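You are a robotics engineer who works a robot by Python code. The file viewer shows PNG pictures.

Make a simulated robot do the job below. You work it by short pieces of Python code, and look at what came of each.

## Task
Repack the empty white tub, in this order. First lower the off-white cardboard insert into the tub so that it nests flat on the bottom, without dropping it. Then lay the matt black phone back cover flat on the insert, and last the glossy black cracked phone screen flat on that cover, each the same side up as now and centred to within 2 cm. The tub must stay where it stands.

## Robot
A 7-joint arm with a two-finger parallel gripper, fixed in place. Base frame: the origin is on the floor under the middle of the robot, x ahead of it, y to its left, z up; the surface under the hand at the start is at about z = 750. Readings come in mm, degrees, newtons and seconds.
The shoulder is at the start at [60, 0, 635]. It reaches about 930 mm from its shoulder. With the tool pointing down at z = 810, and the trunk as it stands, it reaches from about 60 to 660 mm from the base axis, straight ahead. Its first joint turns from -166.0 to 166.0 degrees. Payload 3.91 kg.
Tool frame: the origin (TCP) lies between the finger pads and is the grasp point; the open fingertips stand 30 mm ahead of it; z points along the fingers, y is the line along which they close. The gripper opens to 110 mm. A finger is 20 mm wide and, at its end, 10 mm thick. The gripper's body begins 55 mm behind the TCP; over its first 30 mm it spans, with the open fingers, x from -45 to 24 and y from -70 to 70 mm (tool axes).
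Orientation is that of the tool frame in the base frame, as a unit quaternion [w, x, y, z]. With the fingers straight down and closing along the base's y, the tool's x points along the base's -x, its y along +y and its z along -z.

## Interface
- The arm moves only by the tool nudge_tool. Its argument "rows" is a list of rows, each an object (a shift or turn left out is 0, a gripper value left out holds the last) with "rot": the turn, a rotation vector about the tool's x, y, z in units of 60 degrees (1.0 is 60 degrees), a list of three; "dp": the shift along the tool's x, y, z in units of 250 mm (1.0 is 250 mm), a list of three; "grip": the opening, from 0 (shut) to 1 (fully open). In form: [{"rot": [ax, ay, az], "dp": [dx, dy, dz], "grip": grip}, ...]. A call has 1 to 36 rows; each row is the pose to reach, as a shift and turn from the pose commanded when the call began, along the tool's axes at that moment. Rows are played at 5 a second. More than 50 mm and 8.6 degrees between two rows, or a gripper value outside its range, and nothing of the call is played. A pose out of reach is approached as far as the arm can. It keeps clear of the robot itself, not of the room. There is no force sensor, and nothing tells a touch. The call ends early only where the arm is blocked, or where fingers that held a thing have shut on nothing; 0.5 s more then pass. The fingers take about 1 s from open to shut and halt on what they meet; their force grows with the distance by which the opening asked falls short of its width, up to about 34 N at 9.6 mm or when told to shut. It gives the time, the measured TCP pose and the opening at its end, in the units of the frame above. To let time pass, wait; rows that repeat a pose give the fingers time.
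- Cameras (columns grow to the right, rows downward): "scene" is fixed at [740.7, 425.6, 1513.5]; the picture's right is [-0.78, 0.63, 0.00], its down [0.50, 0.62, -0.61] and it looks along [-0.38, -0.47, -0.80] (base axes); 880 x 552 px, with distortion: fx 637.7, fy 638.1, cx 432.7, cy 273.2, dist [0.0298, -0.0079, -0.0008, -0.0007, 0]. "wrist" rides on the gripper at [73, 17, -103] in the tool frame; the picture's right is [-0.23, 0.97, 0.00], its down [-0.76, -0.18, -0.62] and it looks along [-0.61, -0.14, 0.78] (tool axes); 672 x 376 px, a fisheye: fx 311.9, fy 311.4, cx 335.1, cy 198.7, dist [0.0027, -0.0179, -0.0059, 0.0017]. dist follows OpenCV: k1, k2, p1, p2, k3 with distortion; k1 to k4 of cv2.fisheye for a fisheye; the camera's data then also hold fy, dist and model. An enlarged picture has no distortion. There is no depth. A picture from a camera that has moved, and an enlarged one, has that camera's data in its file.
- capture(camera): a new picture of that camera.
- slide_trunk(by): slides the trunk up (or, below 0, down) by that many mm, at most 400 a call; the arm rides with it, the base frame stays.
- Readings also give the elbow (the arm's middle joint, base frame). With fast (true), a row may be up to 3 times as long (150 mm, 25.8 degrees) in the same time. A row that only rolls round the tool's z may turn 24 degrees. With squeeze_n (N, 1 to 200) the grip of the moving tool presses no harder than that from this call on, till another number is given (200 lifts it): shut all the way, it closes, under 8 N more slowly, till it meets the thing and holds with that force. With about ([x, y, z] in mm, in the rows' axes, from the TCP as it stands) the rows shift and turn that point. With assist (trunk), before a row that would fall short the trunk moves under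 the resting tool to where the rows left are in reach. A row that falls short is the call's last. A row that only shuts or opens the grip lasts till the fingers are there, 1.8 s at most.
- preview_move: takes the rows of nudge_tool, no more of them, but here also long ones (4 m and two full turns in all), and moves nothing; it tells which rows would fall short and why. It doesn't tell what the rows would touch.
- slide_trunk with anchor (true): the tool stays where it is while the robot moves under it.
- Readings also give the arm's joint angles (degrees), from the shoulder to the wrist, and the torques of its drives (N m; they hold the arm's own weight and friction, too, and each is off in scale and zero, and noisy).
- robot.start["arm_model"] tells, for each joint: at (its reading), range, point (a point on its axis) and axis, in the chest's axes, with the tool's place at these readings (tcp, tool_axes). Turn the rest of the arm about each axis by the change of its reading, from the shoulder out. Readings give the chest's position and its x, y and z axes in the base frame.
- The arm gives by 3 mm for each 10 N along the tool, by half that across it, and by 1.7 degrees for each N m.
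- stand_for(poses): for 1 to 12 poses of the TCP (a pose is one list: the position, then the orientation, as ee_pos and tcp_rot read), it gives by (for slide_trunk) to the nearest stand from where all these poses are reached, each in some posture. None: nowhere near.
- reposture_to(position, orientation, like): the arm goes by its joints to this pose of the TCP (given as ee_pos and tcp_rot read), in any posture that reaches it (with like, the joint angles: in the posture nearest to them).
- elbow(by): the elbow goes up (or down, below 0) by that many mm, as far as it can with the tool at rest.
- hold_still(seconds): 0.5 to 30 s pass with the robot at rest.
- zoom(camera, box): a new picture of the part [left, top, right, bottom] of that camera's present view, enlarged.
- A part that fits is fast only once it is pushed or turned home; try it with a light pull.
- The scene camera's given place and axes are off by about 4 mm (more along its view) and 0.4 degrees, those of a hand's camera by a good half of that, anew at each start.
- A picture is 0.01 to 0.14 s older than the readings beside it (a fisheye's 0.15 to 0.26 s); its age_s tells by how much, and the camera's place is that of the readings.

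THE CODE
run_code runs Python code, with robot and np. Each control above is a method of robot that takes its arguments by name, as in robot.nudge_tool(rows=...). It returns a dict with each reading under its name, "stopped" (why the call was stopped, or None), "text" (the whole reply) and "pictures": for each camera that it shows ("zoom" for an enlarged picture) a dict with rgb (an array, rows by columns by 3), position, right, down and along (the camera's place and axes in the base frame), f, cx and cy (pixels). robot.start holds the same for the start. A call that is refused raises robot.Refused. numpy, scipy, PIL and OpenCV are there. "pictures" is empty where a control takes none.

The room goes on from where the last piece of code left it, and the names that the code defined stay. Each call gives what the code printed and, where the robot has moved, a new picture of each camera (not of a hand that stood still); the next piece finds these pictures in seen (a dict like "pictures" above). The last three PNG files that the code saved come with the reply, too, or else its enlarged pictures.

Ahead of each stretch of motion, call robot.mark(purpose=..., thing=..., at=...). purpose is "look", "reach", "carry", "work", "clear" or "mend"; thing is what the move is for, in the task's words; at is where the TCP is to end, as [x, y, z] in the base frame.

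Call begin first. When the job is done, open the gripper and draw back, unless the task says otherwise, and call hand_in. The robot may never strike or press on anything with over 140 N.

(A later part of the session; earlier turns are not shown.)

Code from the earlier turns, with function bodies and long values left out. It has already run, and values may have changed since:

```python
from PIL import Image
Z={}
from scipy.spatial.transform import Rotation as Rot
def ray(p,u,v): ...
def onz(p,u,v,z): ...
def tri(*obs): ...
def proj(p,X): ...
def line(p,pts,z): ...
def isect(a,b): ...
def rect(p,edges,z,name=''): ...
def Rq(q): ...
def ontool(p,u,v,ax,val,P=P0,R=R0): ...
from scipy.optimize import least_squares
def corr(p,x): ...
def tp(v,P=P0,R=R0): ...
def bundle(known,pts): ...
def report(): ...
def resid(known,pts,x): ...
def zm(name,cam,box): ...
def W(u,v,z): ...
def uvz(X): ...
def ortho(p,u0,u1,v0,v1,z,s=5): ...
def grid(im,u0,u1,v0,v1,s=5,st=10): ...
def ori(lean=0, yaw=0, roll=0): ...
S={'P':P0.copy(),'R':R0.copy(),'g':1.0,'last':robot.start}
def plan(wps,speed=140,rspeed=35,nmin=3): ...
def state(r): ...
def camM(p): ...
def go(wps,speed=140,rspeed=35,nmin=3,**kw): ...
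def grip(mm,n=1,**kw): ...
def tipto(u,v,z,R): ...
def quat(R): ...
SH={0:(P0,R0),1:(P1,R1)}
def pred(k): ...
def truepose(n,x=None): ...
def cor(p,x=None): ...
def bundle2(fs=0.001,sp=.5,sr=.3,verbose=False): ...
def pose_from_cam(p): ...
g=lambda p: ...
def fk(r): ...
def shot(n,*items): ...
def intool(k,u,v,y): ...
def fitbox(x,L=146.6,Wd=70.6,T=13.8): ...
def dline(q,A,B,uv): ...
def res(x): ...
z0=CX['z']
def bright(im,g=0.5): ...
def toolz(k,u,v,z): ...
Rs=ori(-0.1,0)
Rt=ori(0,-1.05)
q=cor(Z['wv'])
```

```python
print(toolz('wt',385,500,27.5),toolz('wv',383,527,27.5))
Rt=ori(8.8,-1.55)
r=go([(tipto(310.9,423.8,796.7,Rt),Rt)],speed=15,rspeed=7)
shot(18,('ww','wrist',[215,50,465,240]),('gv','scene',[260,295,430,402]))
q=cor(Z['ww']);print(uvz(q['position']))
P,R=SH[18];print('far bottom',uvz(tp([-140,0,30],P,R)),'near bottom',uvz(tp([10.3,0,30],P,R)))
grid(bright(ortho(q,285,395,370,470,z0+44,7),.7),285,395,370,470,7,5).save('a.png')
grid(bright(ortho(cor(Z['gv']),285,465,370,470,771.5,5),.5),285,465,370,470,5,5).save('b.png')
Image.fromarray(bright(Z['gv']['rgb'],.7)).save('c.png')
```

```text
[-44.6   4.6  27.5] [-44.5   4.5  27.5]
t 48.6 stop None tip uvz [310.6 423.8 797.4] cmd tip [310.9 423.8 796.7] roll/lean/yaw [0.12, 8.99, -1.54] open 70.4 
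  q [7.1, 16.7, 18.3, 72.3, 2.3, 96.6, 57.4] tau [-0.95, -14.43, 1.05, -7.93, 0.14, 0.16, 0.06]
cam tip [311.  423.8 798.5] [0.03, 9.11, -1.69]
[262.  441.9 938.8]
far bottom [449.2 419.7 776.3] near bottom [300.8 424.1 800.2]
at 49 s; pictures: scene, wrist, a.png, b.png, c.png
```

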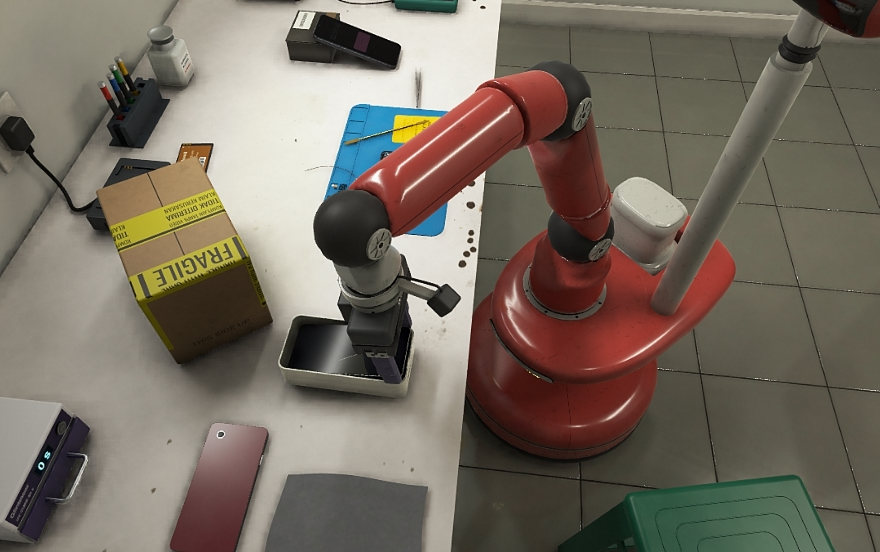

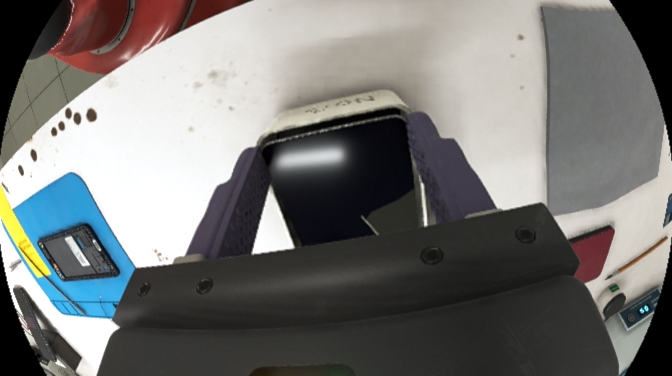

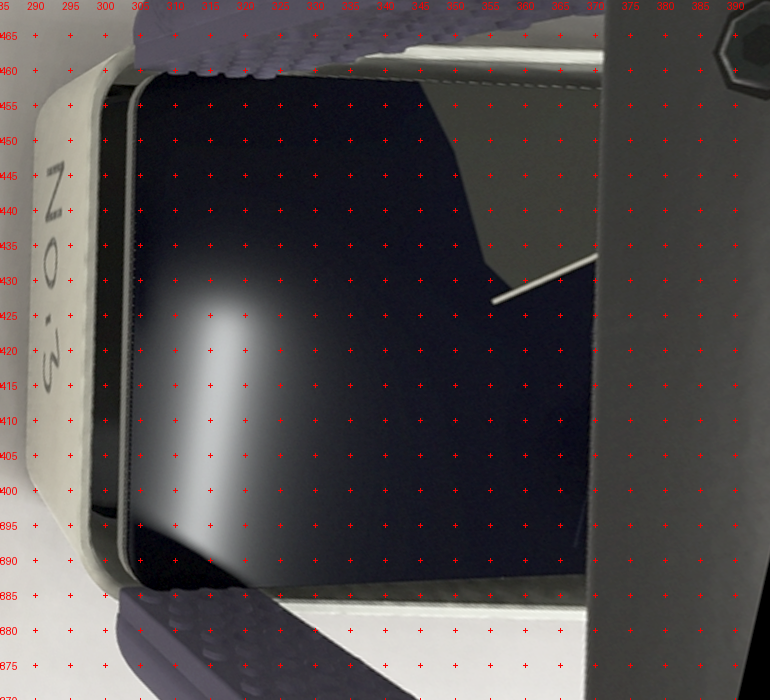

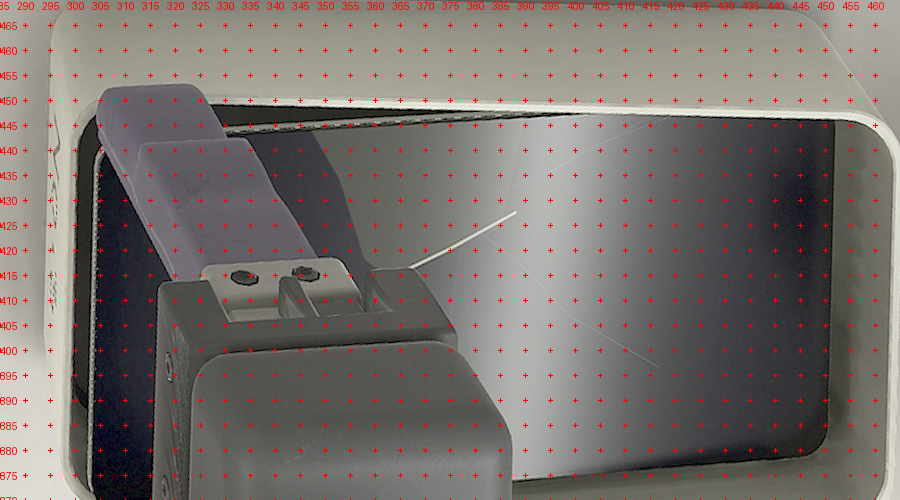

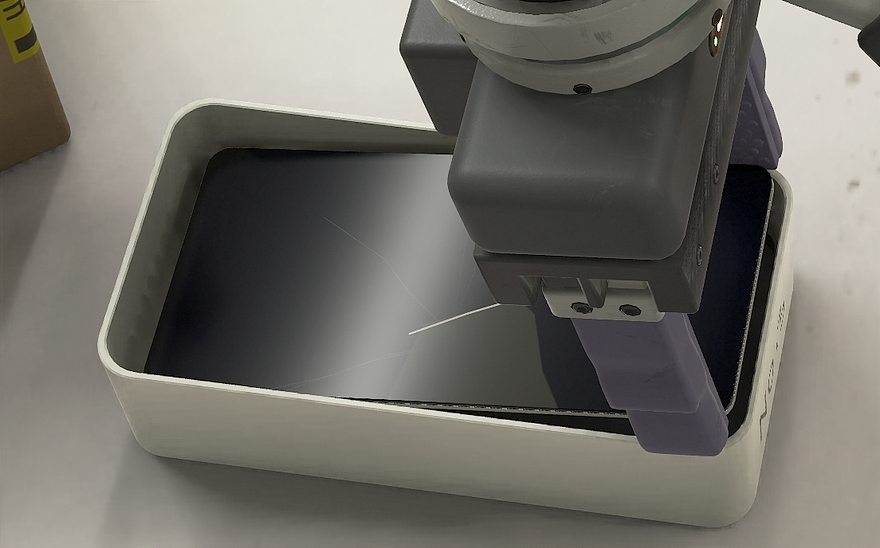

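```python
Rt=ori(10.25,-1.5)
r=go([(tipto(312.1,424.3,796.2,Rt),Rt)],speed=8,rspeed=3)
shot(19,('wx','wrist',[215,50,465,240]),('gw','scene',[260,295,430,402]))
q=cor(Z['wx']);print(uvz(q['position']))
P,R=SH[19];print('far bottom',uvz(tp([-140,0,30],P,R)),'near bottom',uvz(tp([10.3,0,30],P,R)))
grid(bright(ortho(q,285,395,370,470,z0+44,7),.7),285,395,370,470,7,5).save('a.png')
grid(bright(ortho(cor(Z['gw']),285,465,370,470,774.3,5),.5),285,465,370,470,5,5).save('b.png')
Image.fromarray(bright(Z['gw']['rgb'],.7)).save('c.png')
```

```text
t 49.6 stop None tip uvz [309.6 423.9 797.6] cmd tip [312.1 424.3 796.2] roll/lean/yaw [0.24, 9.91, -1.59] open 70.4 
  q [7.4, 17.1, 18.3, 71.8, 3.2, 97.1, 57.1] tau [-0.03, -14.74, 1.08, -7.35, 0.34, 0.14, 0.01]
cam tip [310.3 424.5 798.3] [0.17, 10.09, -1.54]
[263.7 442.  939.5]
far bottom [448.1 420.8 773.8] near bottom [300.2 424.8 800.1]
at 50 s; pictures: scene, wrist, a.png, b.png, c.png
```

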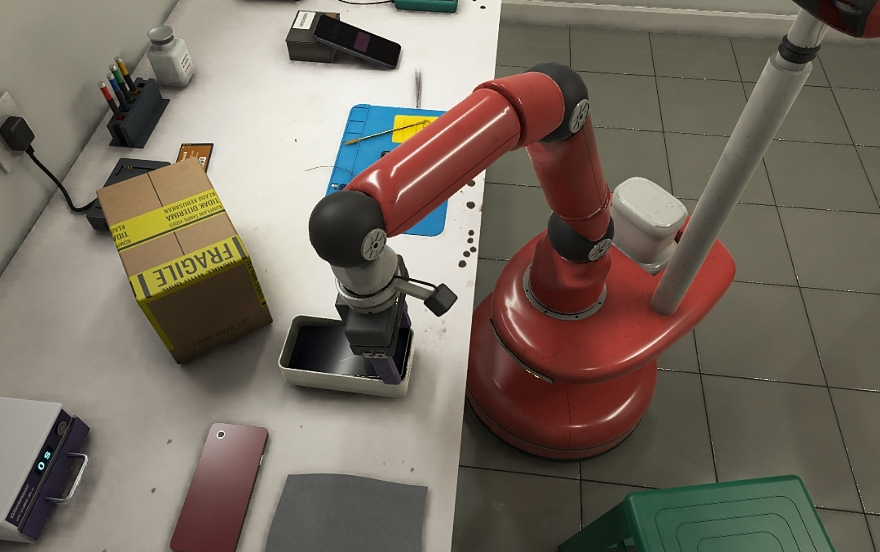

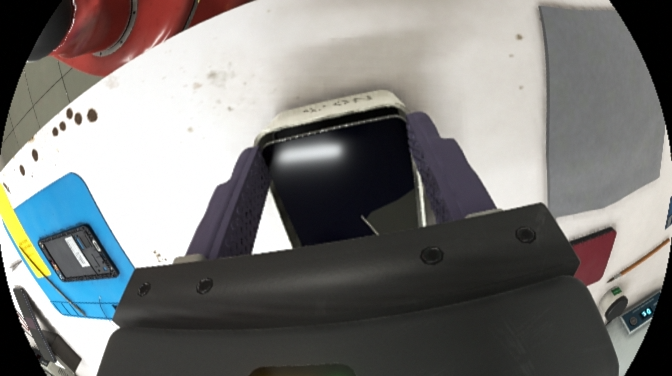

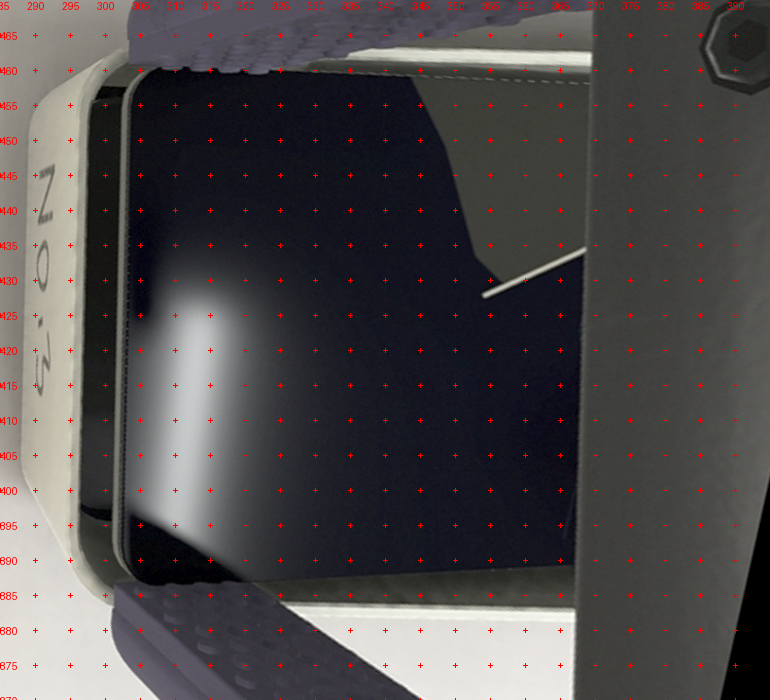

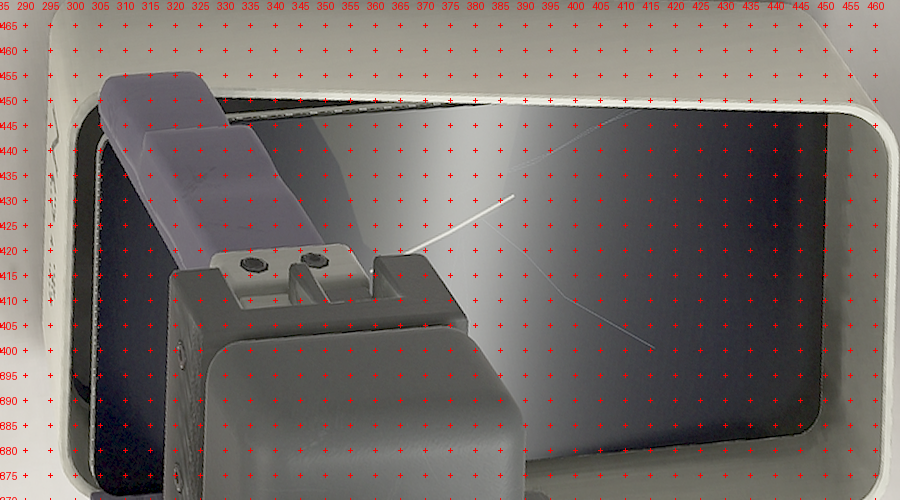

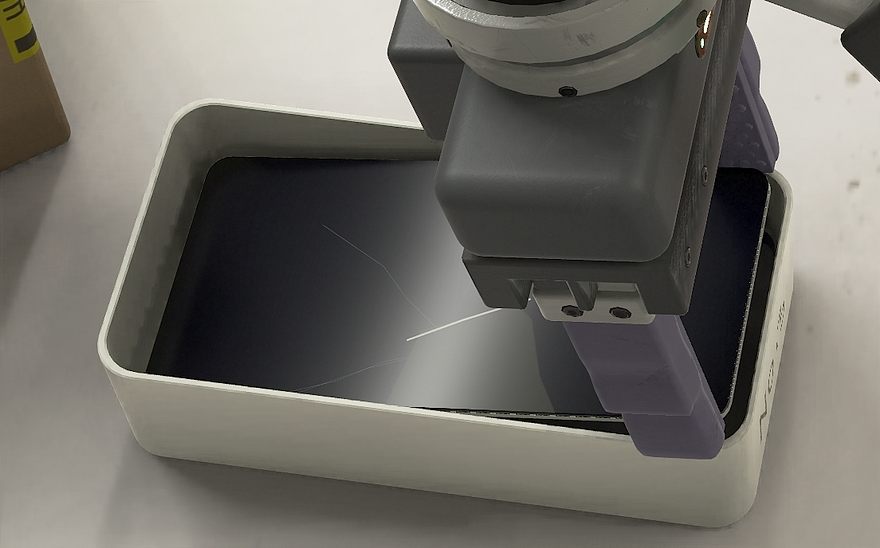

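```python
Rt=ori(10.85,-1.5)
r=go([(tipto(312.4,424.2,796.4,Rt),Rt)],speed=8,rspeed=3,nmin=2)
Rf=ori(0,-1.5);Pf=tipto(275,350,900,Rf)
robot.mark(purpose='clear',thing='glossy black cracked phone screen',at=Pf.tolist())
r=robot.nudge_tool(rows=[{'grip':g/110} for g in (67.5,71,75,75)]);S['g']=75/110;state(r)
shot(20,('wy','wrist',[215,50,465,240]))
r=go([(tipto(311,422,822,ori(9,-1.5)),ori(9,-1.5),77),(Pf,Rf,110)],speed=110)
shot(21,('wz','wrist',[330,60,560,240]),('gx','scene',[260,295,430,402]))
```

```text
t 50.4 stop None tip uvz [312.8 423.  798.7] cmd tip [312.4 424.2 796.4] roll/lean/yaw [0.34, 10.57, -1.48] open 70.4 
  q [7.7, 17.5, 18.3, 71.4, 3.7, 97.5, 56.9] tau [-0.72, -13.97, 1.19, -7.68, 0.4, 0.27, 0.03]
t 51.7 stop None tip uvz [312.2 423.8 798.1] cmd tip [312.4 424.2 796.4] roll/lean/yaw [0.21, 10.9, -1.63] open 76.7 
  q [7.6, 17.8, 18.2, 71.0, 3.6, 97.9, 57.0] tau [-0.51, -14.81, 1.14, -7.44, 0.29, 0.13, 0.01]
cam tip [311.8 424.1 797.1] [0.02, 11.06, -1.56]
t 54.1 stop None tip uvz [276.  348.4 900.8] cmd tip [275. 350. 900.] roll/lean/yaw [0.0, 0.0, -1.52] open 107.8 
  q [7.6, 3.5, 16.6, 70.9, -1.0, 105.6, 55.3] tau [-1.0, -9.12, 0.55, -7.35, 0.0, 0.1, 0.06]
cam tip [273.8 349.  900.1] [-0.02, 0.26, -1.57]
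at 54 s; pictures: scene, wrist, 117_zoom.png, 119_zoom.png, 120_zoom.png
```

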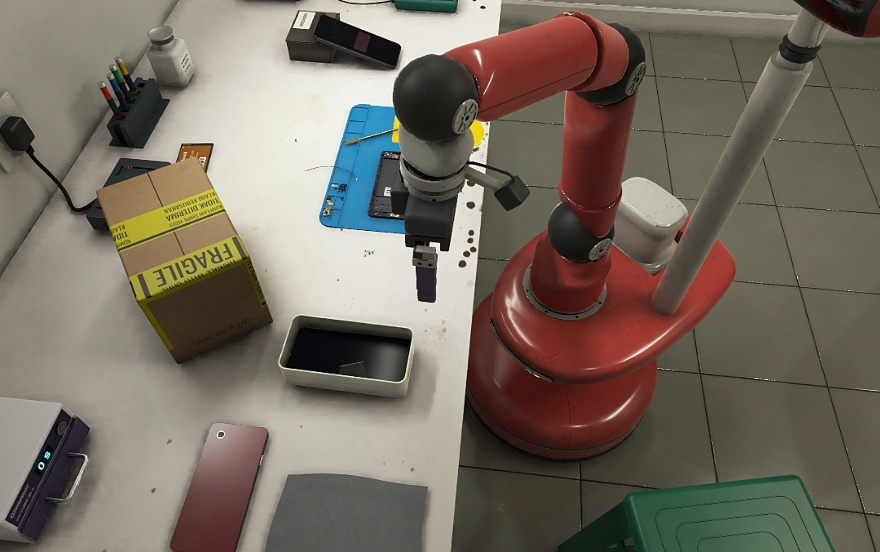

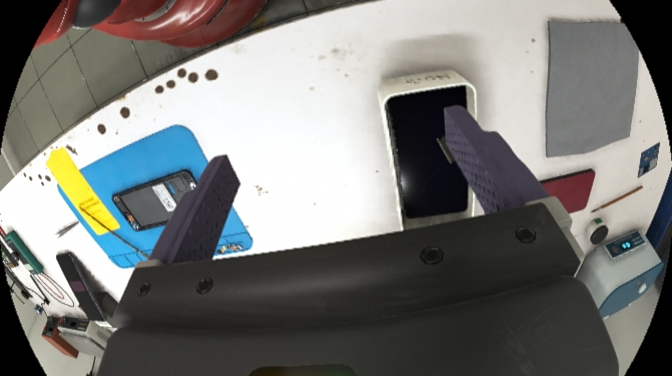

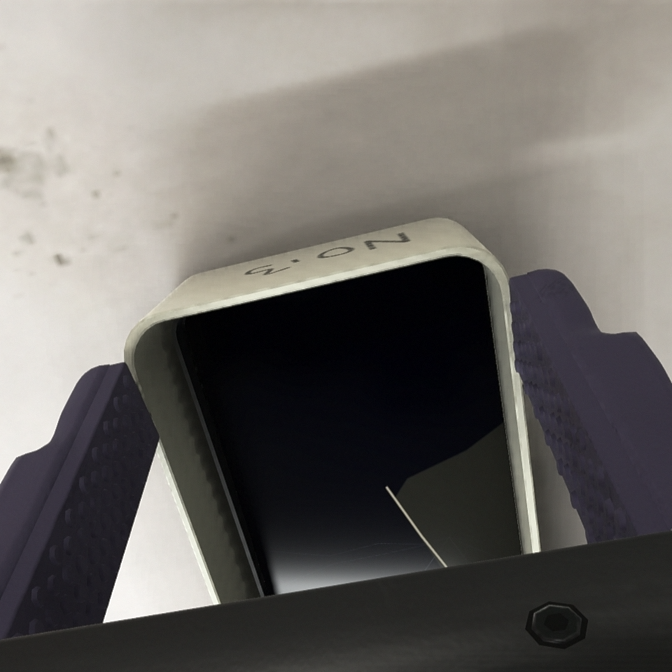

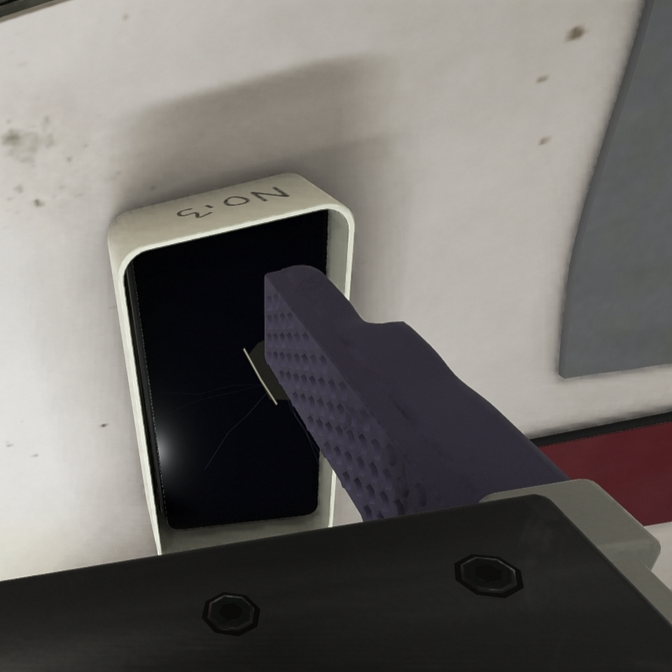

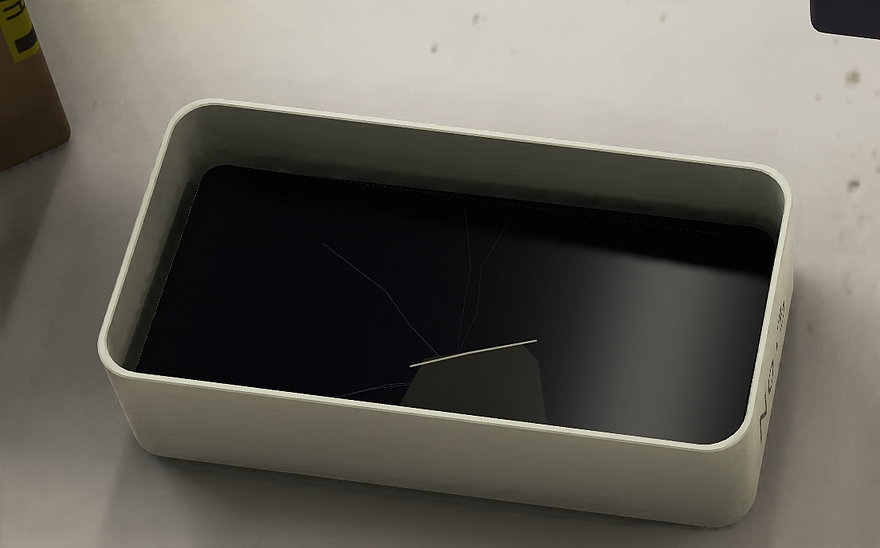

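```python
shot(21,('wzz','wrist',[370,65,490,230]))
qs=cor(Z['gx']);qw=cor(Z['wz']);qy=cor(Z['wy'])
for n,a,b in [('A',(537,341),(244,349)),('B',(410,366),(277,404)),('C',(323,244),(205,470)),('D',(465,209),(159,404)),('rim',(774,176),(126,256))]:
    X,e=tri((qs,*a),(qw,*b));print(n,uvz(X),e)
print(uvz(tri((qs,537,341),(qy,387,487))[0]),uvz(tri((qw,244,349),(qy,387,487))[0]))
grid(bright(ortho(qs,285,465,370,470,774.3,5),.45),285,465,370,470,5,5).save('a.png')
grid(bright(ortho(cor(Z['wzz']),285,465,370,470,774.3,5),.45),285,465,370,470,5,5).save('b.png')
grid(bright(ortho(qy,285,395,370,470,774.3,7),.45),285,395,370,470,7,5).save('c.png')
```

```text
cam tip [273.8 349.  900.1] [-0.02, 0.26, -1.57]
A [355.  427.9 775.1] [0.1, 0.1]
B [384.4 439.9 777.7] [0.1, 0.1]
C [414.2 406.8 775.9] [0.3, 0.3]
D [379.7 389.8 768.2] [2.2, 2.2]
rim [298.9 384.3 791.9] [1.9, 1.9]
[354.1 429.1 776.3] [357.1 429.  770.6]
at 54 s; pictures: a.png, b.png, c.png
```

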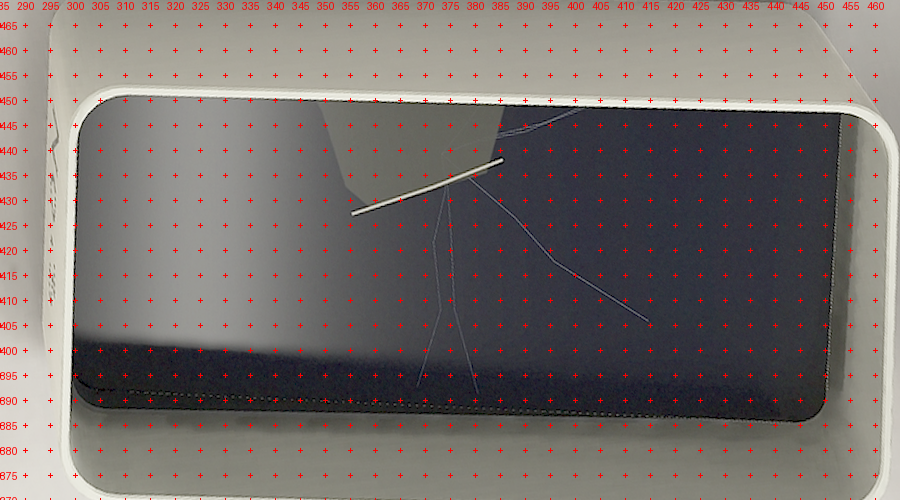

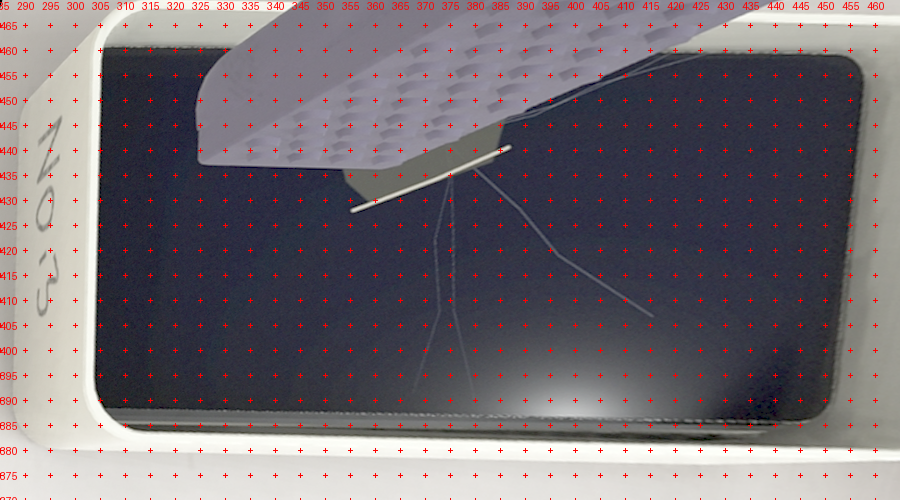

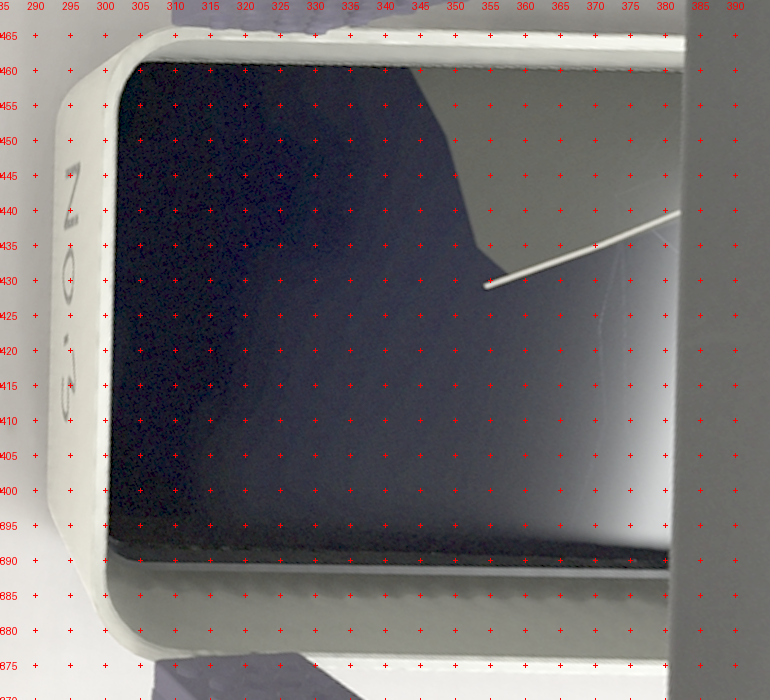

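```python
q0=cor(Z['scr']);zt=752.6
c=rect(q0,[[(165,117),(735,169)],[(757,190),(735,390)],[(715,404),(110,348)],[(92,335),(136,135)]],zt,'scr');c=uvz(np.c_[c,np.zeros(4)])[:,:2];cc=c.mean(0);print(c-cc)
M={n:uvz(onz(q0,*uv,zt))[:2]-cc for n,uv in dict(A=(511,281),B=(381,312),C=(273,193),K=(346,238)).items()};print(M)
def o5(x,y,s=5): return W(285+x/s,470-y/s,774.3)
cams={'s':qs['position'],'w':qw['position'],'y':qy['position']}
pp=[('s','A',o5(352,214)),('s','B',o5(503,160)),('s','C',o5(648,321)),('s','K',o5(554,261)),('w','A',o5(352,211)),('w','B',o5(511,147)),('w','C',o5(654,317)),('w','K',o5(558,255)),('y','A',o5(485,286,7))]
ee=[('s',1,-35.3,o5(130,391)),('s',1,-35.3,o5(400,404)),('s',1,-35.3,o5(790,421)),('s',0,75.1,o5(826,385)),('s',0,75.1,o5(841,115)),
    ('w',1,35.3,o5(105,48)),('w',1,35.3,o5(830,56)),('w',0,75.1,o5(864,90)),('w',0,75.1,o5(833,385)),('y',1,35.3,o5(145,62,7)),('y',1,35.3,o5(680,70,7)),('y',1,-35.3,o5(160,547,7))]
def res(x):
    R=Rot.from_rotvec(np.radians(x[3:6])).as_matrix();r=[x[6:]/0.8]
    def hit(k,X):
        sh={'s':np.zeros(3),'w':x[6:9],'y':x[9:12]+[0,-1.5,0]}[k]
        o=R.T@(uvz(cams[k])+sh-x[:3]);d=R.T@uvz(X-cams[k]);return (o-d*o[2]/d[2])[:2]
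    for k,n,X in pp: r.append((hit(k,X)-M[n])/.3)
    for k,a,v,X in ee: r.append([(hit(k,X)[a]-v)/.3])
    return np.concatenate(r)
s=least_squares(res,np.r_[375,422,774,np.zeros(9)]);print(np.round(s.x,2).tolist(),s.cost,np.sqrt(np.diag(np.linalg.inv(s.jac.T@s.jac)))[:6])
R=Rot.from_rotvec(np.radians(s.x[3:6])).as_matrix()
for a in (-75.1,75.1):
    for b in (-35.3,35.3): print(a,b,s.x[:3]+R@[a,b,0])
zm('cn','scene',[385,325,420,350]);zm('cf','scene',[280,315,320,345])
Image.fromarray(bright(Z['cn']['rgb'],.4)).save('a.png');Image.fromarray(bright(Z['cf']['rgb'],.4)).save('b.png');Image.fromarray(bright(Z['wzz']['rgb'],.45)).save('c.png')
```

```text
scr 752.6 c [388.2 -48.8] sides [150.4  69.8 149.8  70.3] ang [135.   44.6 135.1  45.1]
[[-75.3 -35. ]
 [-74.8  34.9]
 [ 75.   35.2]
 [ 75.1 -35.1]]
{'A': array([-20. ,   4.9]), 'B': array([ 9.2, 17.5]), 'C': array([ 39.5, -14.8]), 'K': array([20.3, -3.3])}
[374.99, 422.82, 776.16, 5.76, -2.38, -1.24, 0.55, 0.65, -0.37, 1.34, 0.2, 0.24] 8.790399535821994 [0.2 0.3 0.6 0.3 0.2 0.1]
-75.1 -35.3 [299.3 389.5 769.6]
-75.1 35.3 [300.7 459.7 776.7]
75.1 -35.3 [449.3 385.9 775.6]
75.1 35.3 [450.7 456.2 782.8]
at 54 s; pictures: a.png, b.png, c.png
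```

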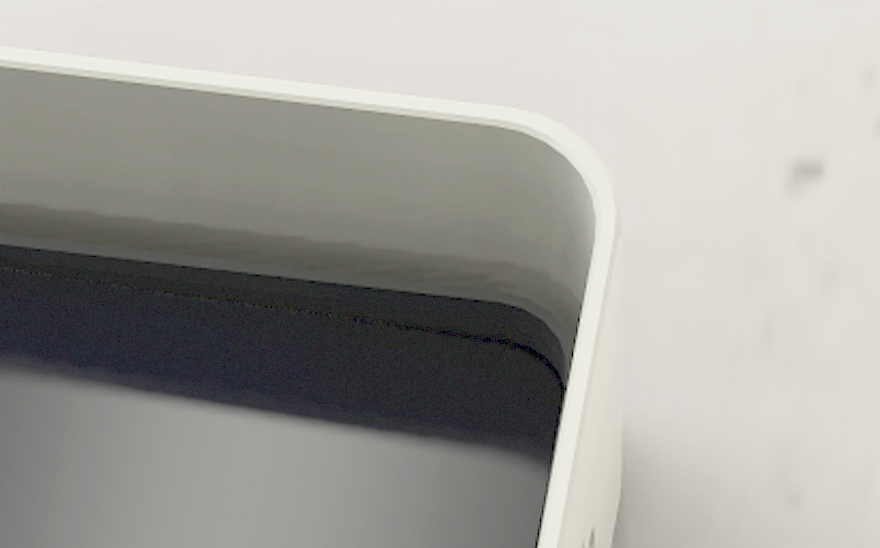

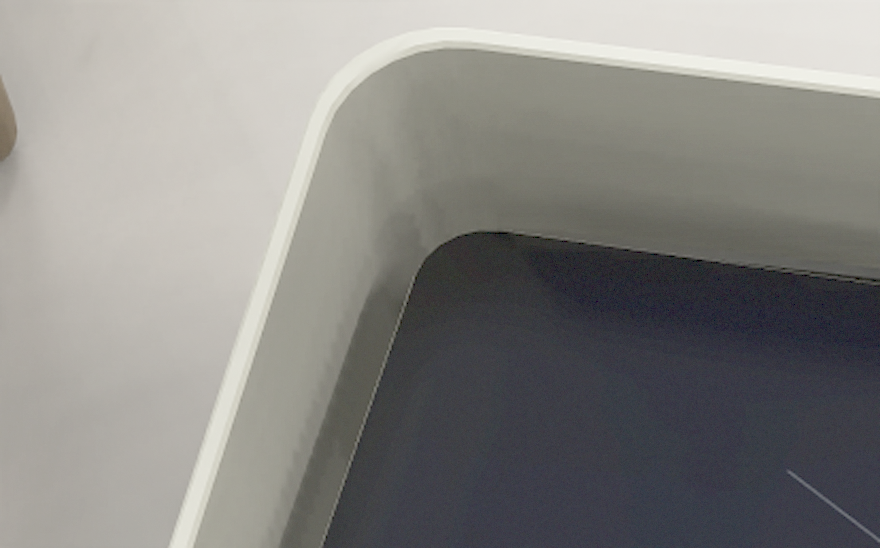

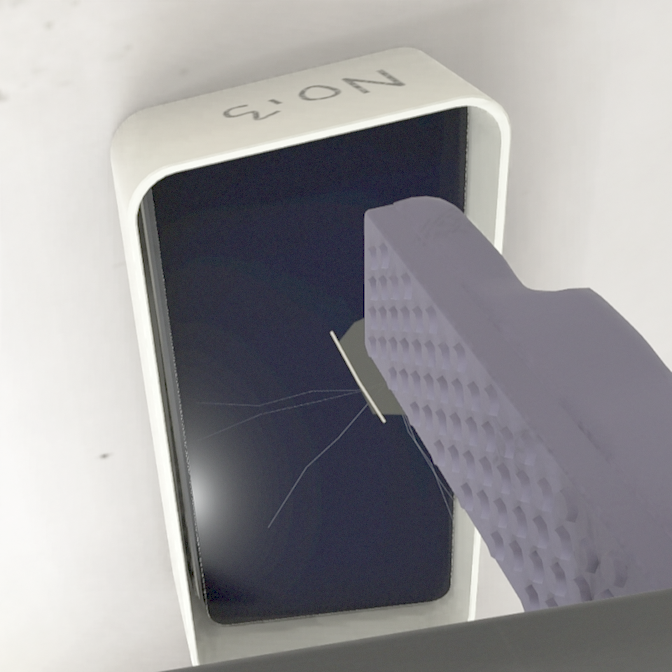

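```python
sc=cor({**seen['scene'],'cam':'scene'})
b=onz(sc,272,321,z0);print('box corner',uvz(b),uvz(onz(sc,178,363,z0)))
for h in (90,110,130,150): print(h,proj(sc,b+[0,0,h]))
Rm=ori(0,-1.4);Pm=tipto(422,444,775.6,Rm)
wp=[(tipto(385,425,845,Rm),Rm,15),(tipto(422,444,803,Rm),Rm,0),(tipto(422,444,786,Rm),Rm,0)]
print(robot.preview_move(rows=plan(wp+[(Pm,Rm,0)])[0])['text'])
```

```text
box corner [497.3 366.2 749.7] [602.6 444.3 749.7]
90 [[258.  282.9]]
110 [[254.5 273.5]]
130 [[250.9 263.7]]
150 [[247.1 253.5]]
every row is in reach
at 54 s; pictures: scene, wrist
```

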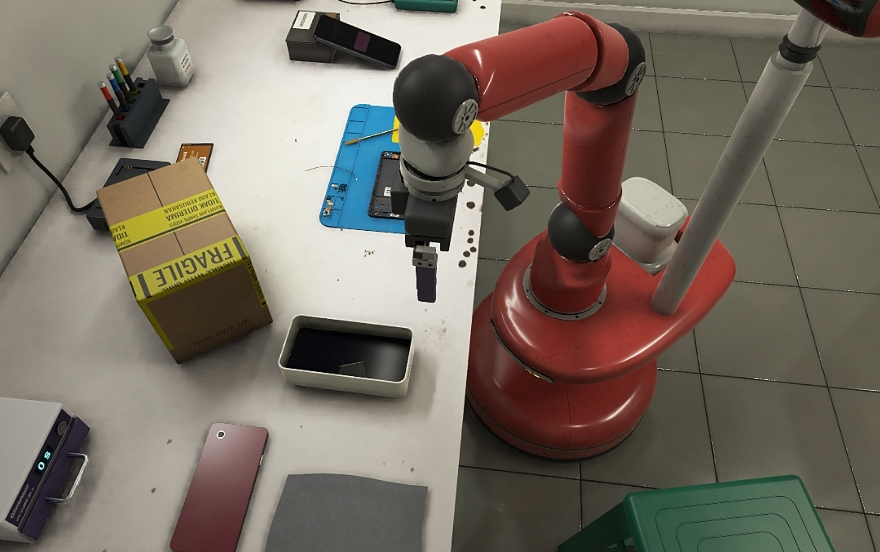

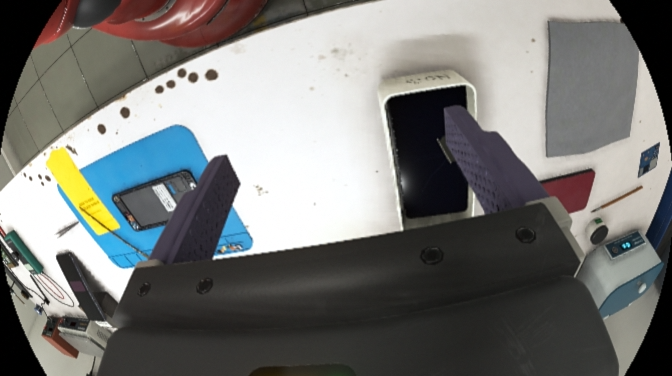

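```python
robot.mark(purpose='mend',thing='glossy black cracked phone screen',at=Pm.tolist())
r=go(wp,speed=110)
r=go([(Pm,Rm,0)],speed=9)
shot(22,('wA','wrist',[195,0,465,240]),('gy','scene',[260,295,430,402]))
grid(bright(ortho(cor(Z['gy']),285,465,370,470,775.6,5),.45),285,465,370,470,5,5).save('a.png')
grid(bright(ortho(cor(Z['wA']),285,465,370,470,775.6,5),.45),285,465,370,470,5,5).save('b.png')
Image.fromarray(bright(Z['gy']['rgb'],.6)).save('c.png')
```

```text
t 58.4 stop None tip uvz [421.1 443.5 788.2] cmd tip [422. 444. 786.] roll/lean/yaw [0.04, -0.11, -1.52] open 28.2 
  q [8.1, 28.8, 17.8, 55.5, -8.6, 96.6, 53.1] tau [-0.44, -17.9, 1.01, -7.61, 0.06, 0.07, 0.05]
t 60.9 stop None tip uvz [421.6 443.8 785.3] cmd tip [422.  444.  775.6] roll/lean/yaw [0.49, -0.29, -1.52] open 2.0 
  q [8.3, 28.5, 17.7, 56.6, -8.4, 95.4, 53.0] tau [-0.02, -9.27, 0.37, -2.02, -0.04, -0.32, 0.03]
cam tip [420.5 442.9 783.9] [0.28, -0.2, -1.4]
at 61 s; pictures: scene, wrist, a.png, b.png, c.png
```

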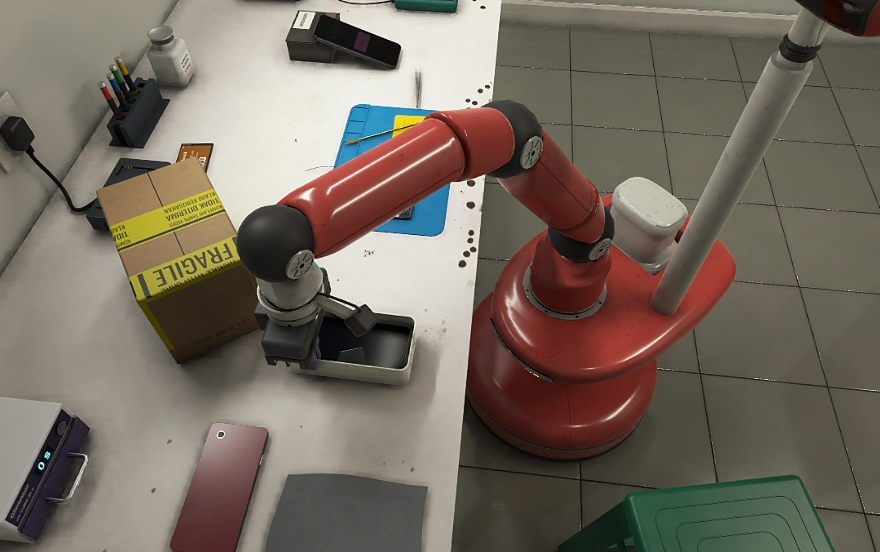

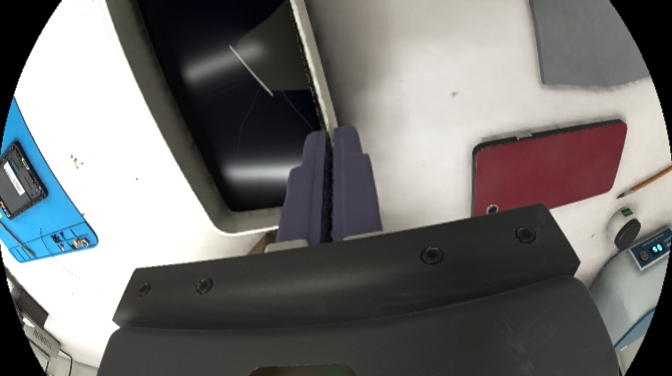

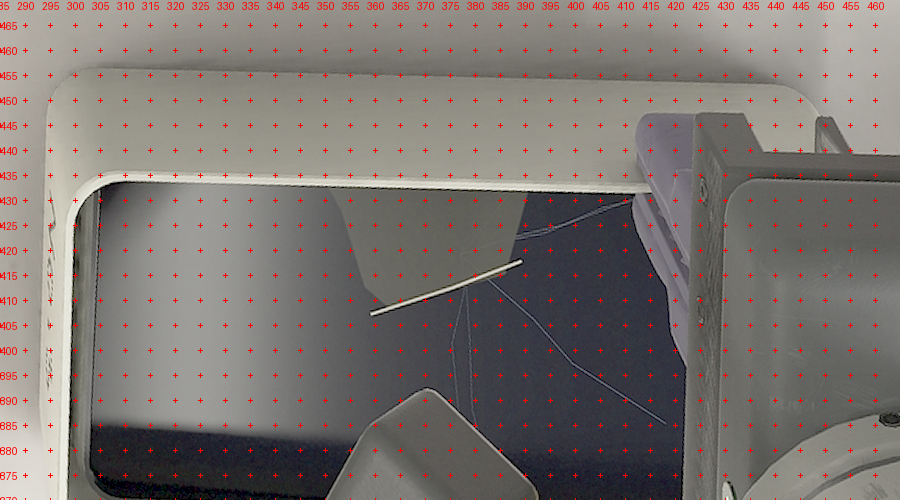

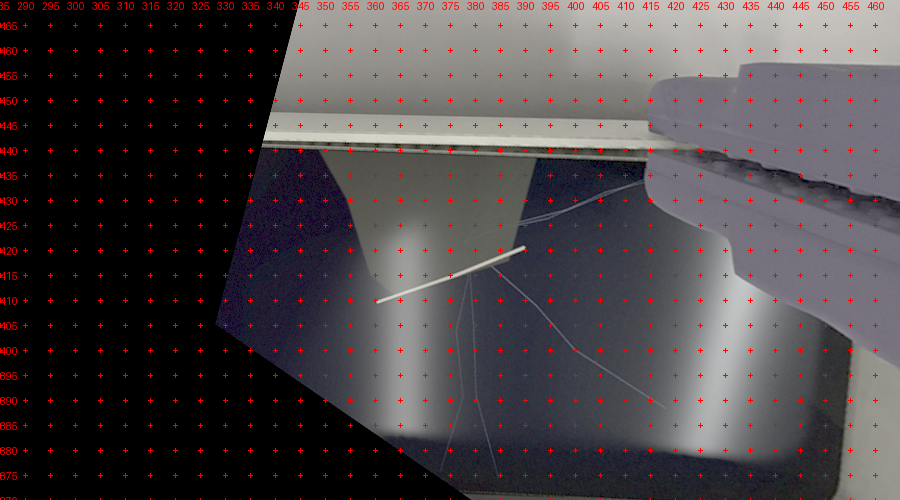

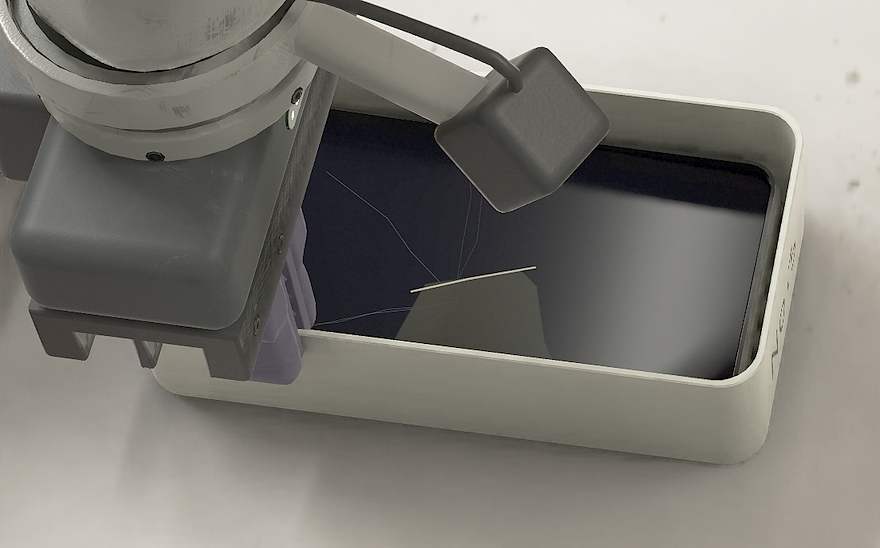

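```python
qs=cor(Z['gy'])
for l,uv in [('near outer',(310,336)),('near outer',(715,387)),('far outer',(600,86)),('far outer',(765,104)),('end outer',(802,150)),('end outer',(763,355))]: print(l,uvz(onz(qs,*uv,z0+44)))
for uv in [(178,396),(722,464)]: print('foot',uvz(onz(qs,*uv,z0)))
q=cor(Z['gx'])
for l,uv in [('near outer',(135,378)),('near outer',(705,451)),('far outer',(215,98)),('far outer',(755,163)),('end outer',(792,210)),('end outer',(753,415))]: print('before',l,uvz(onz(q,*uv,z0+44)))
for uv in [(162,457),(712,527)]: print('before foot',uvz(onz(q,*uv,z0)))
shot(22,('wB','wrist',[90,0,400,245]),('gz','scene',[330,305,425,390]))
grid(bright(ortho(cor(Z['gz']),285,465,350,450,775.6,5),.45),285,465,350,450,5,5).save('a.png')
grid(bright(ortho(cor(Z['wB']),285,465,350,450,775.6,5),.45),285,465,350,450,5,5).save('b.png')
Image.fromarray(bright(Z['gz']['rgb'],.5)).save('c.png')
```

```text
near outer [406.9 442.9 793.7]
near outer [306.6 445.3 793.7]
far outer [348.6 362.7 793.7]
far outer [305.6 363.2 793.7]
end outer [294.4 375.9 793.7]
end outer [296.3 435.3 793.7]
foot [448.  440.7 749.7]
foot [306.8 443.7 749.7]
before near outer [446.5 459.1 793.7]
before near outer [306.5 462.5 793.7]
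before far outer [446.2 377.7 793.7]
before far outer [305.7 381.1 793.7]
before end outer [294.6 393.8 793.7]
before end outer [296.4 451.7 793.7]
before foot [447.9 458.  749.7]
before foot [306.8 461.1 749.7]
cam tip [420.5 442.9 783.9] [0.28, -0.2, -1.4]
at 61 s; pictures: a.png, b.png, c.png
```

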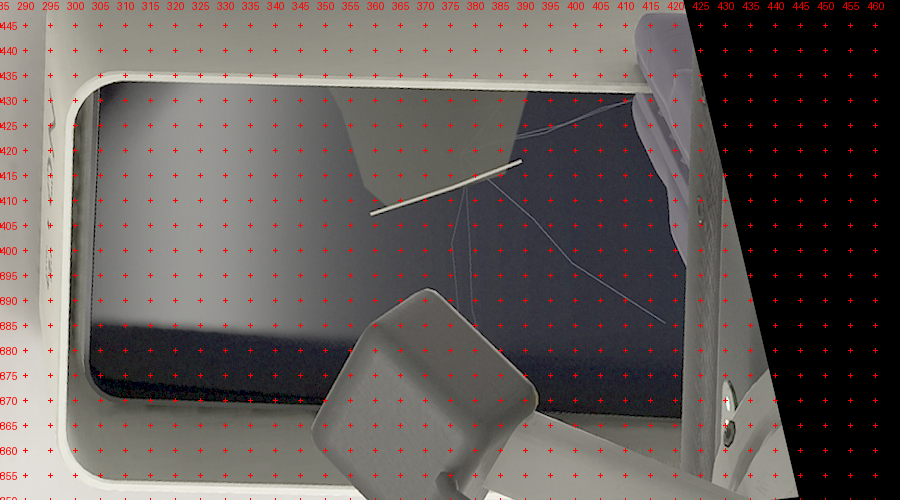

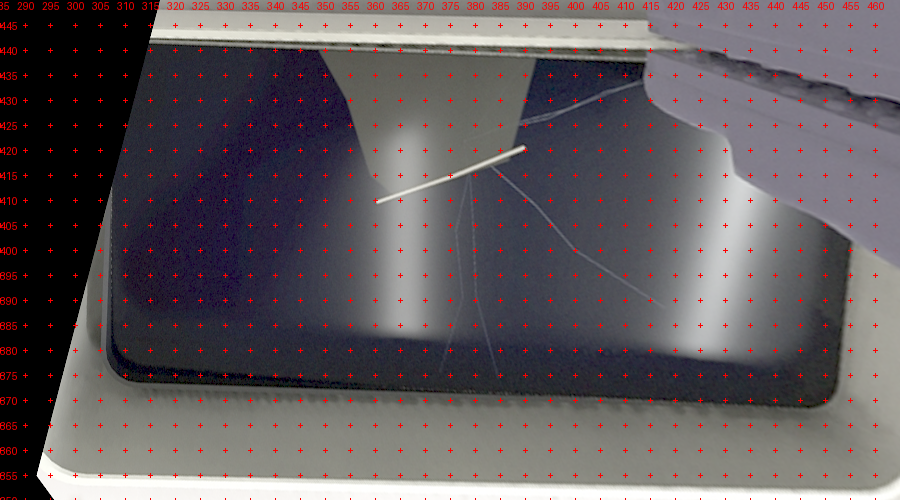

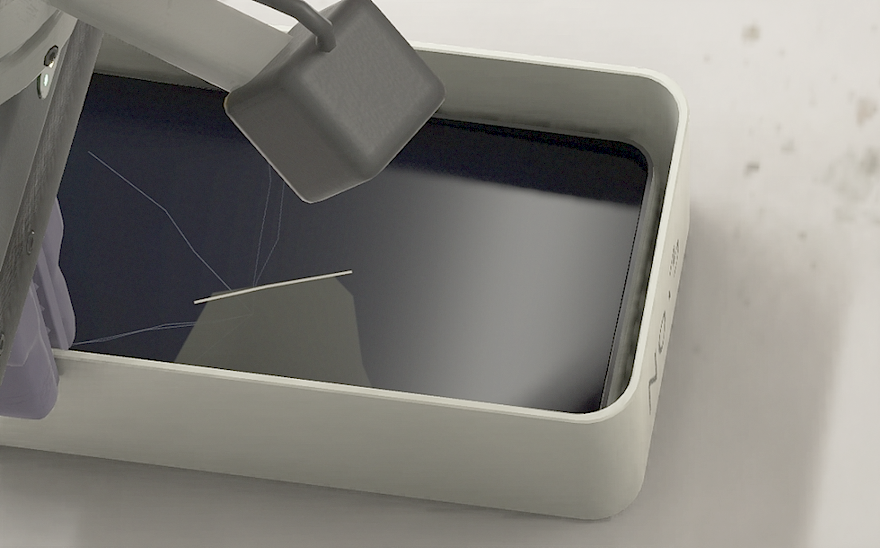

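```python
def fitscreen(cams,pp,ee,bias={'w':[0,-1.5,0]}):
    def res(x):
        R=Rot.from_rotvec(np.radians(x[3:6])).as_matrix();r=[x[6:]/0.9]
        def hit(k,X):
            sh=np.zeros(3) if k=='s' else x[6:9]+bias['w']
            o=R.T@(uvz(cams[k])+sh-x[:3]);d=R.T@uvz(X-cams[k]);return (o-d*o[2]/d[2])[:2]
        for k,n,X in pp: r.append((hit(k,X)-M[n])/.3)
        for k,a,v,X in ee: r.append([(hit(k,X)[a]-v)/.3])
        return np.concatenate(r)
    s=least_squares(res,np.r_[375,410,774,np.zeros(6)]);print(np.round(s.x,2).tolist(),s.cost,np.sqrt(np.diag(np.linalg.inv(s.jac.T@s.jac)))[:6])
    R=Rot.from_rotvec(np.radians(s.x[3:6])).as_matrix()
    for a in (-75.1,75.1):
        for b in (-35.3,35.3): print(a,b,s.x[:3]+R@[a,b,0])
def o5(x,y,s=5): return W(285+x/s,450-y/s,775.6)
fitscreen({'s':qs['position'],'w':cor(Z['wB'])['position']},
 [('s','A',o5(371,214)),('s','B',o5(522,160)),('s','C',o5(665,322)),('s','K',o5(573,263)),('w','A',o5(377,202)),('w','B',o5(525,146)),('w','C',o5(665,307)),('w','K',o5(574,249))],
 [('s',0,-75.1,o5(100,100)),('s',0,-75.1,o5(90,345)),('s',1,-35.3,o5(660,416)),('w',1,35.3,o5(210,47)),('w',1,35.3,o5(640,62)),('w',0,75.1,o5(851,245)),('w',0,75.1,o5(838,375)),('w',1,-35.3,o5(790,407)),('w',1,-35.3,o5(160,370))])
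shot(22,('wC','wrist',[105,0,200,70]),('gA','scene',[385,312,420,340]))
Image.fromarray(bright(Z['wC']['rgb'],.4)).save('a.png');Image.fromarray(bright(Z['gA']['rgb'],.4)).save('b.png')
```

```text
[379.56, 400.69, 773.75, 5.79, -2.19, -1.86, -0.76, -1.25, 0.73] 7.928225809184034 [0.2 0.5 0.9 0.4 0.3 0.2]
-75.1 -35.3 [303.5 368.2 767.4]
-75.1 35.3 [305.6 438.4 774.6]
75.1 -35.3 [453.5 363.  772.9]
75.1 35.3 [455.6 433.2 780.1]
cam tip [420.5 442.9 783.9] [0.28, -0.2, -1.4]
at 61 s; pictures: a.png, b.png
```

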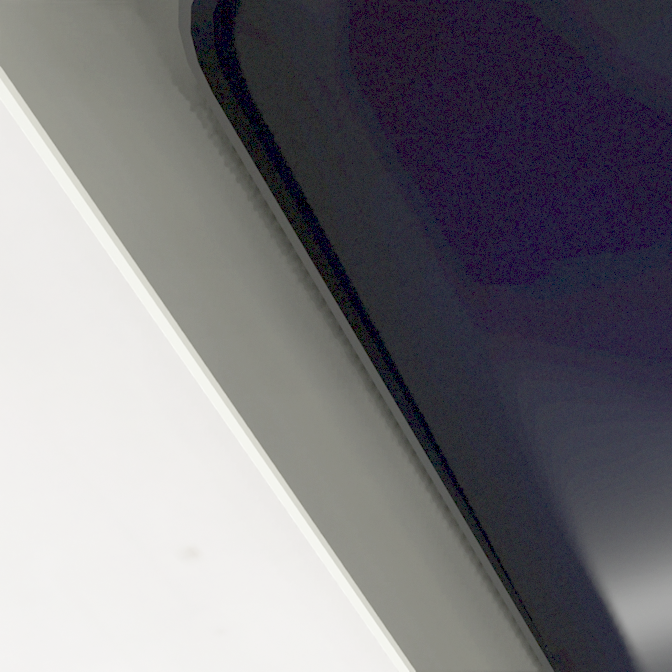

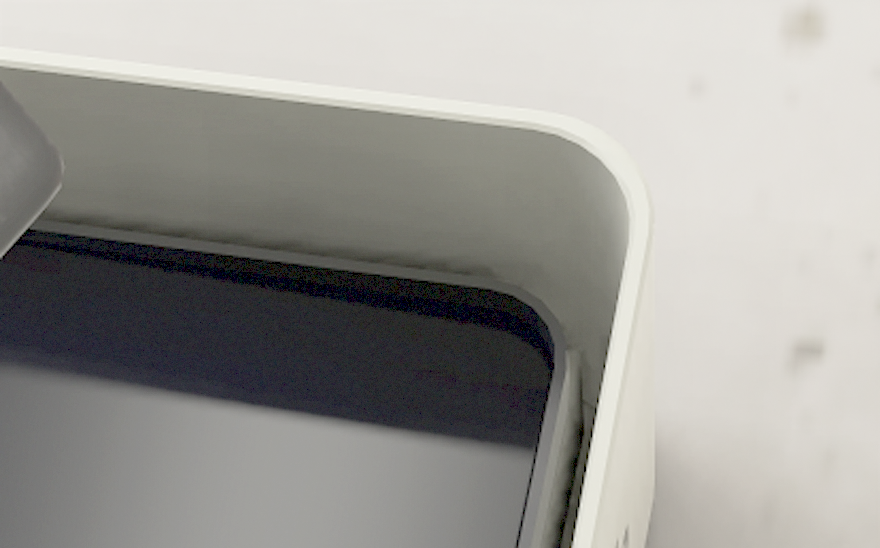

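```python
Rm2=ori(0,-0.2);Pm2=tipto(423.0,460.7,783.2,Rm2)
robot.mark(purpose='mend',thing='white tub',at=Pm2.tolist())
r=go([(tipto(422,444.3,783.0,Rm),Rm),(Pm2,Rm2)],speed=14)
shot(23,('wD','wrist',[90,0,400,245]),('gB','scene',[260,295,430,402]))
a=ortho(cor(Z['gB']),285,465,370,470,z0+44,5);b=ortho(cor(Z['tub']),285,465,370,470,z0+44,5)
grid(((a.astype(int)+b)//2).astype(np.uint8),285,465,370,470,5,5).save('a.png');Image.fromarray(bright(Z['gB']['rgb'],.7)).save('b.png')
```

```text
t 63.6 stop None tip uvz [421.9 461.  784.5] cmd tip [423.  460.7 783.2] roll/lean/yaw [-0.02, -0.26, -0.39] open 1.8 
  q [6.1, 31.5, 17.6, 51.5, -9.4, 97.9, 53.1] tau [-0.36, -18.23, 1.5, -6.58, 0.23, -0.29, 0.01]
cam tip [421.9 459.6 784.6] [-0.14, 0.04, -0.4]
at 64 s; pictures: scene, wrist, a.png, b.png
```

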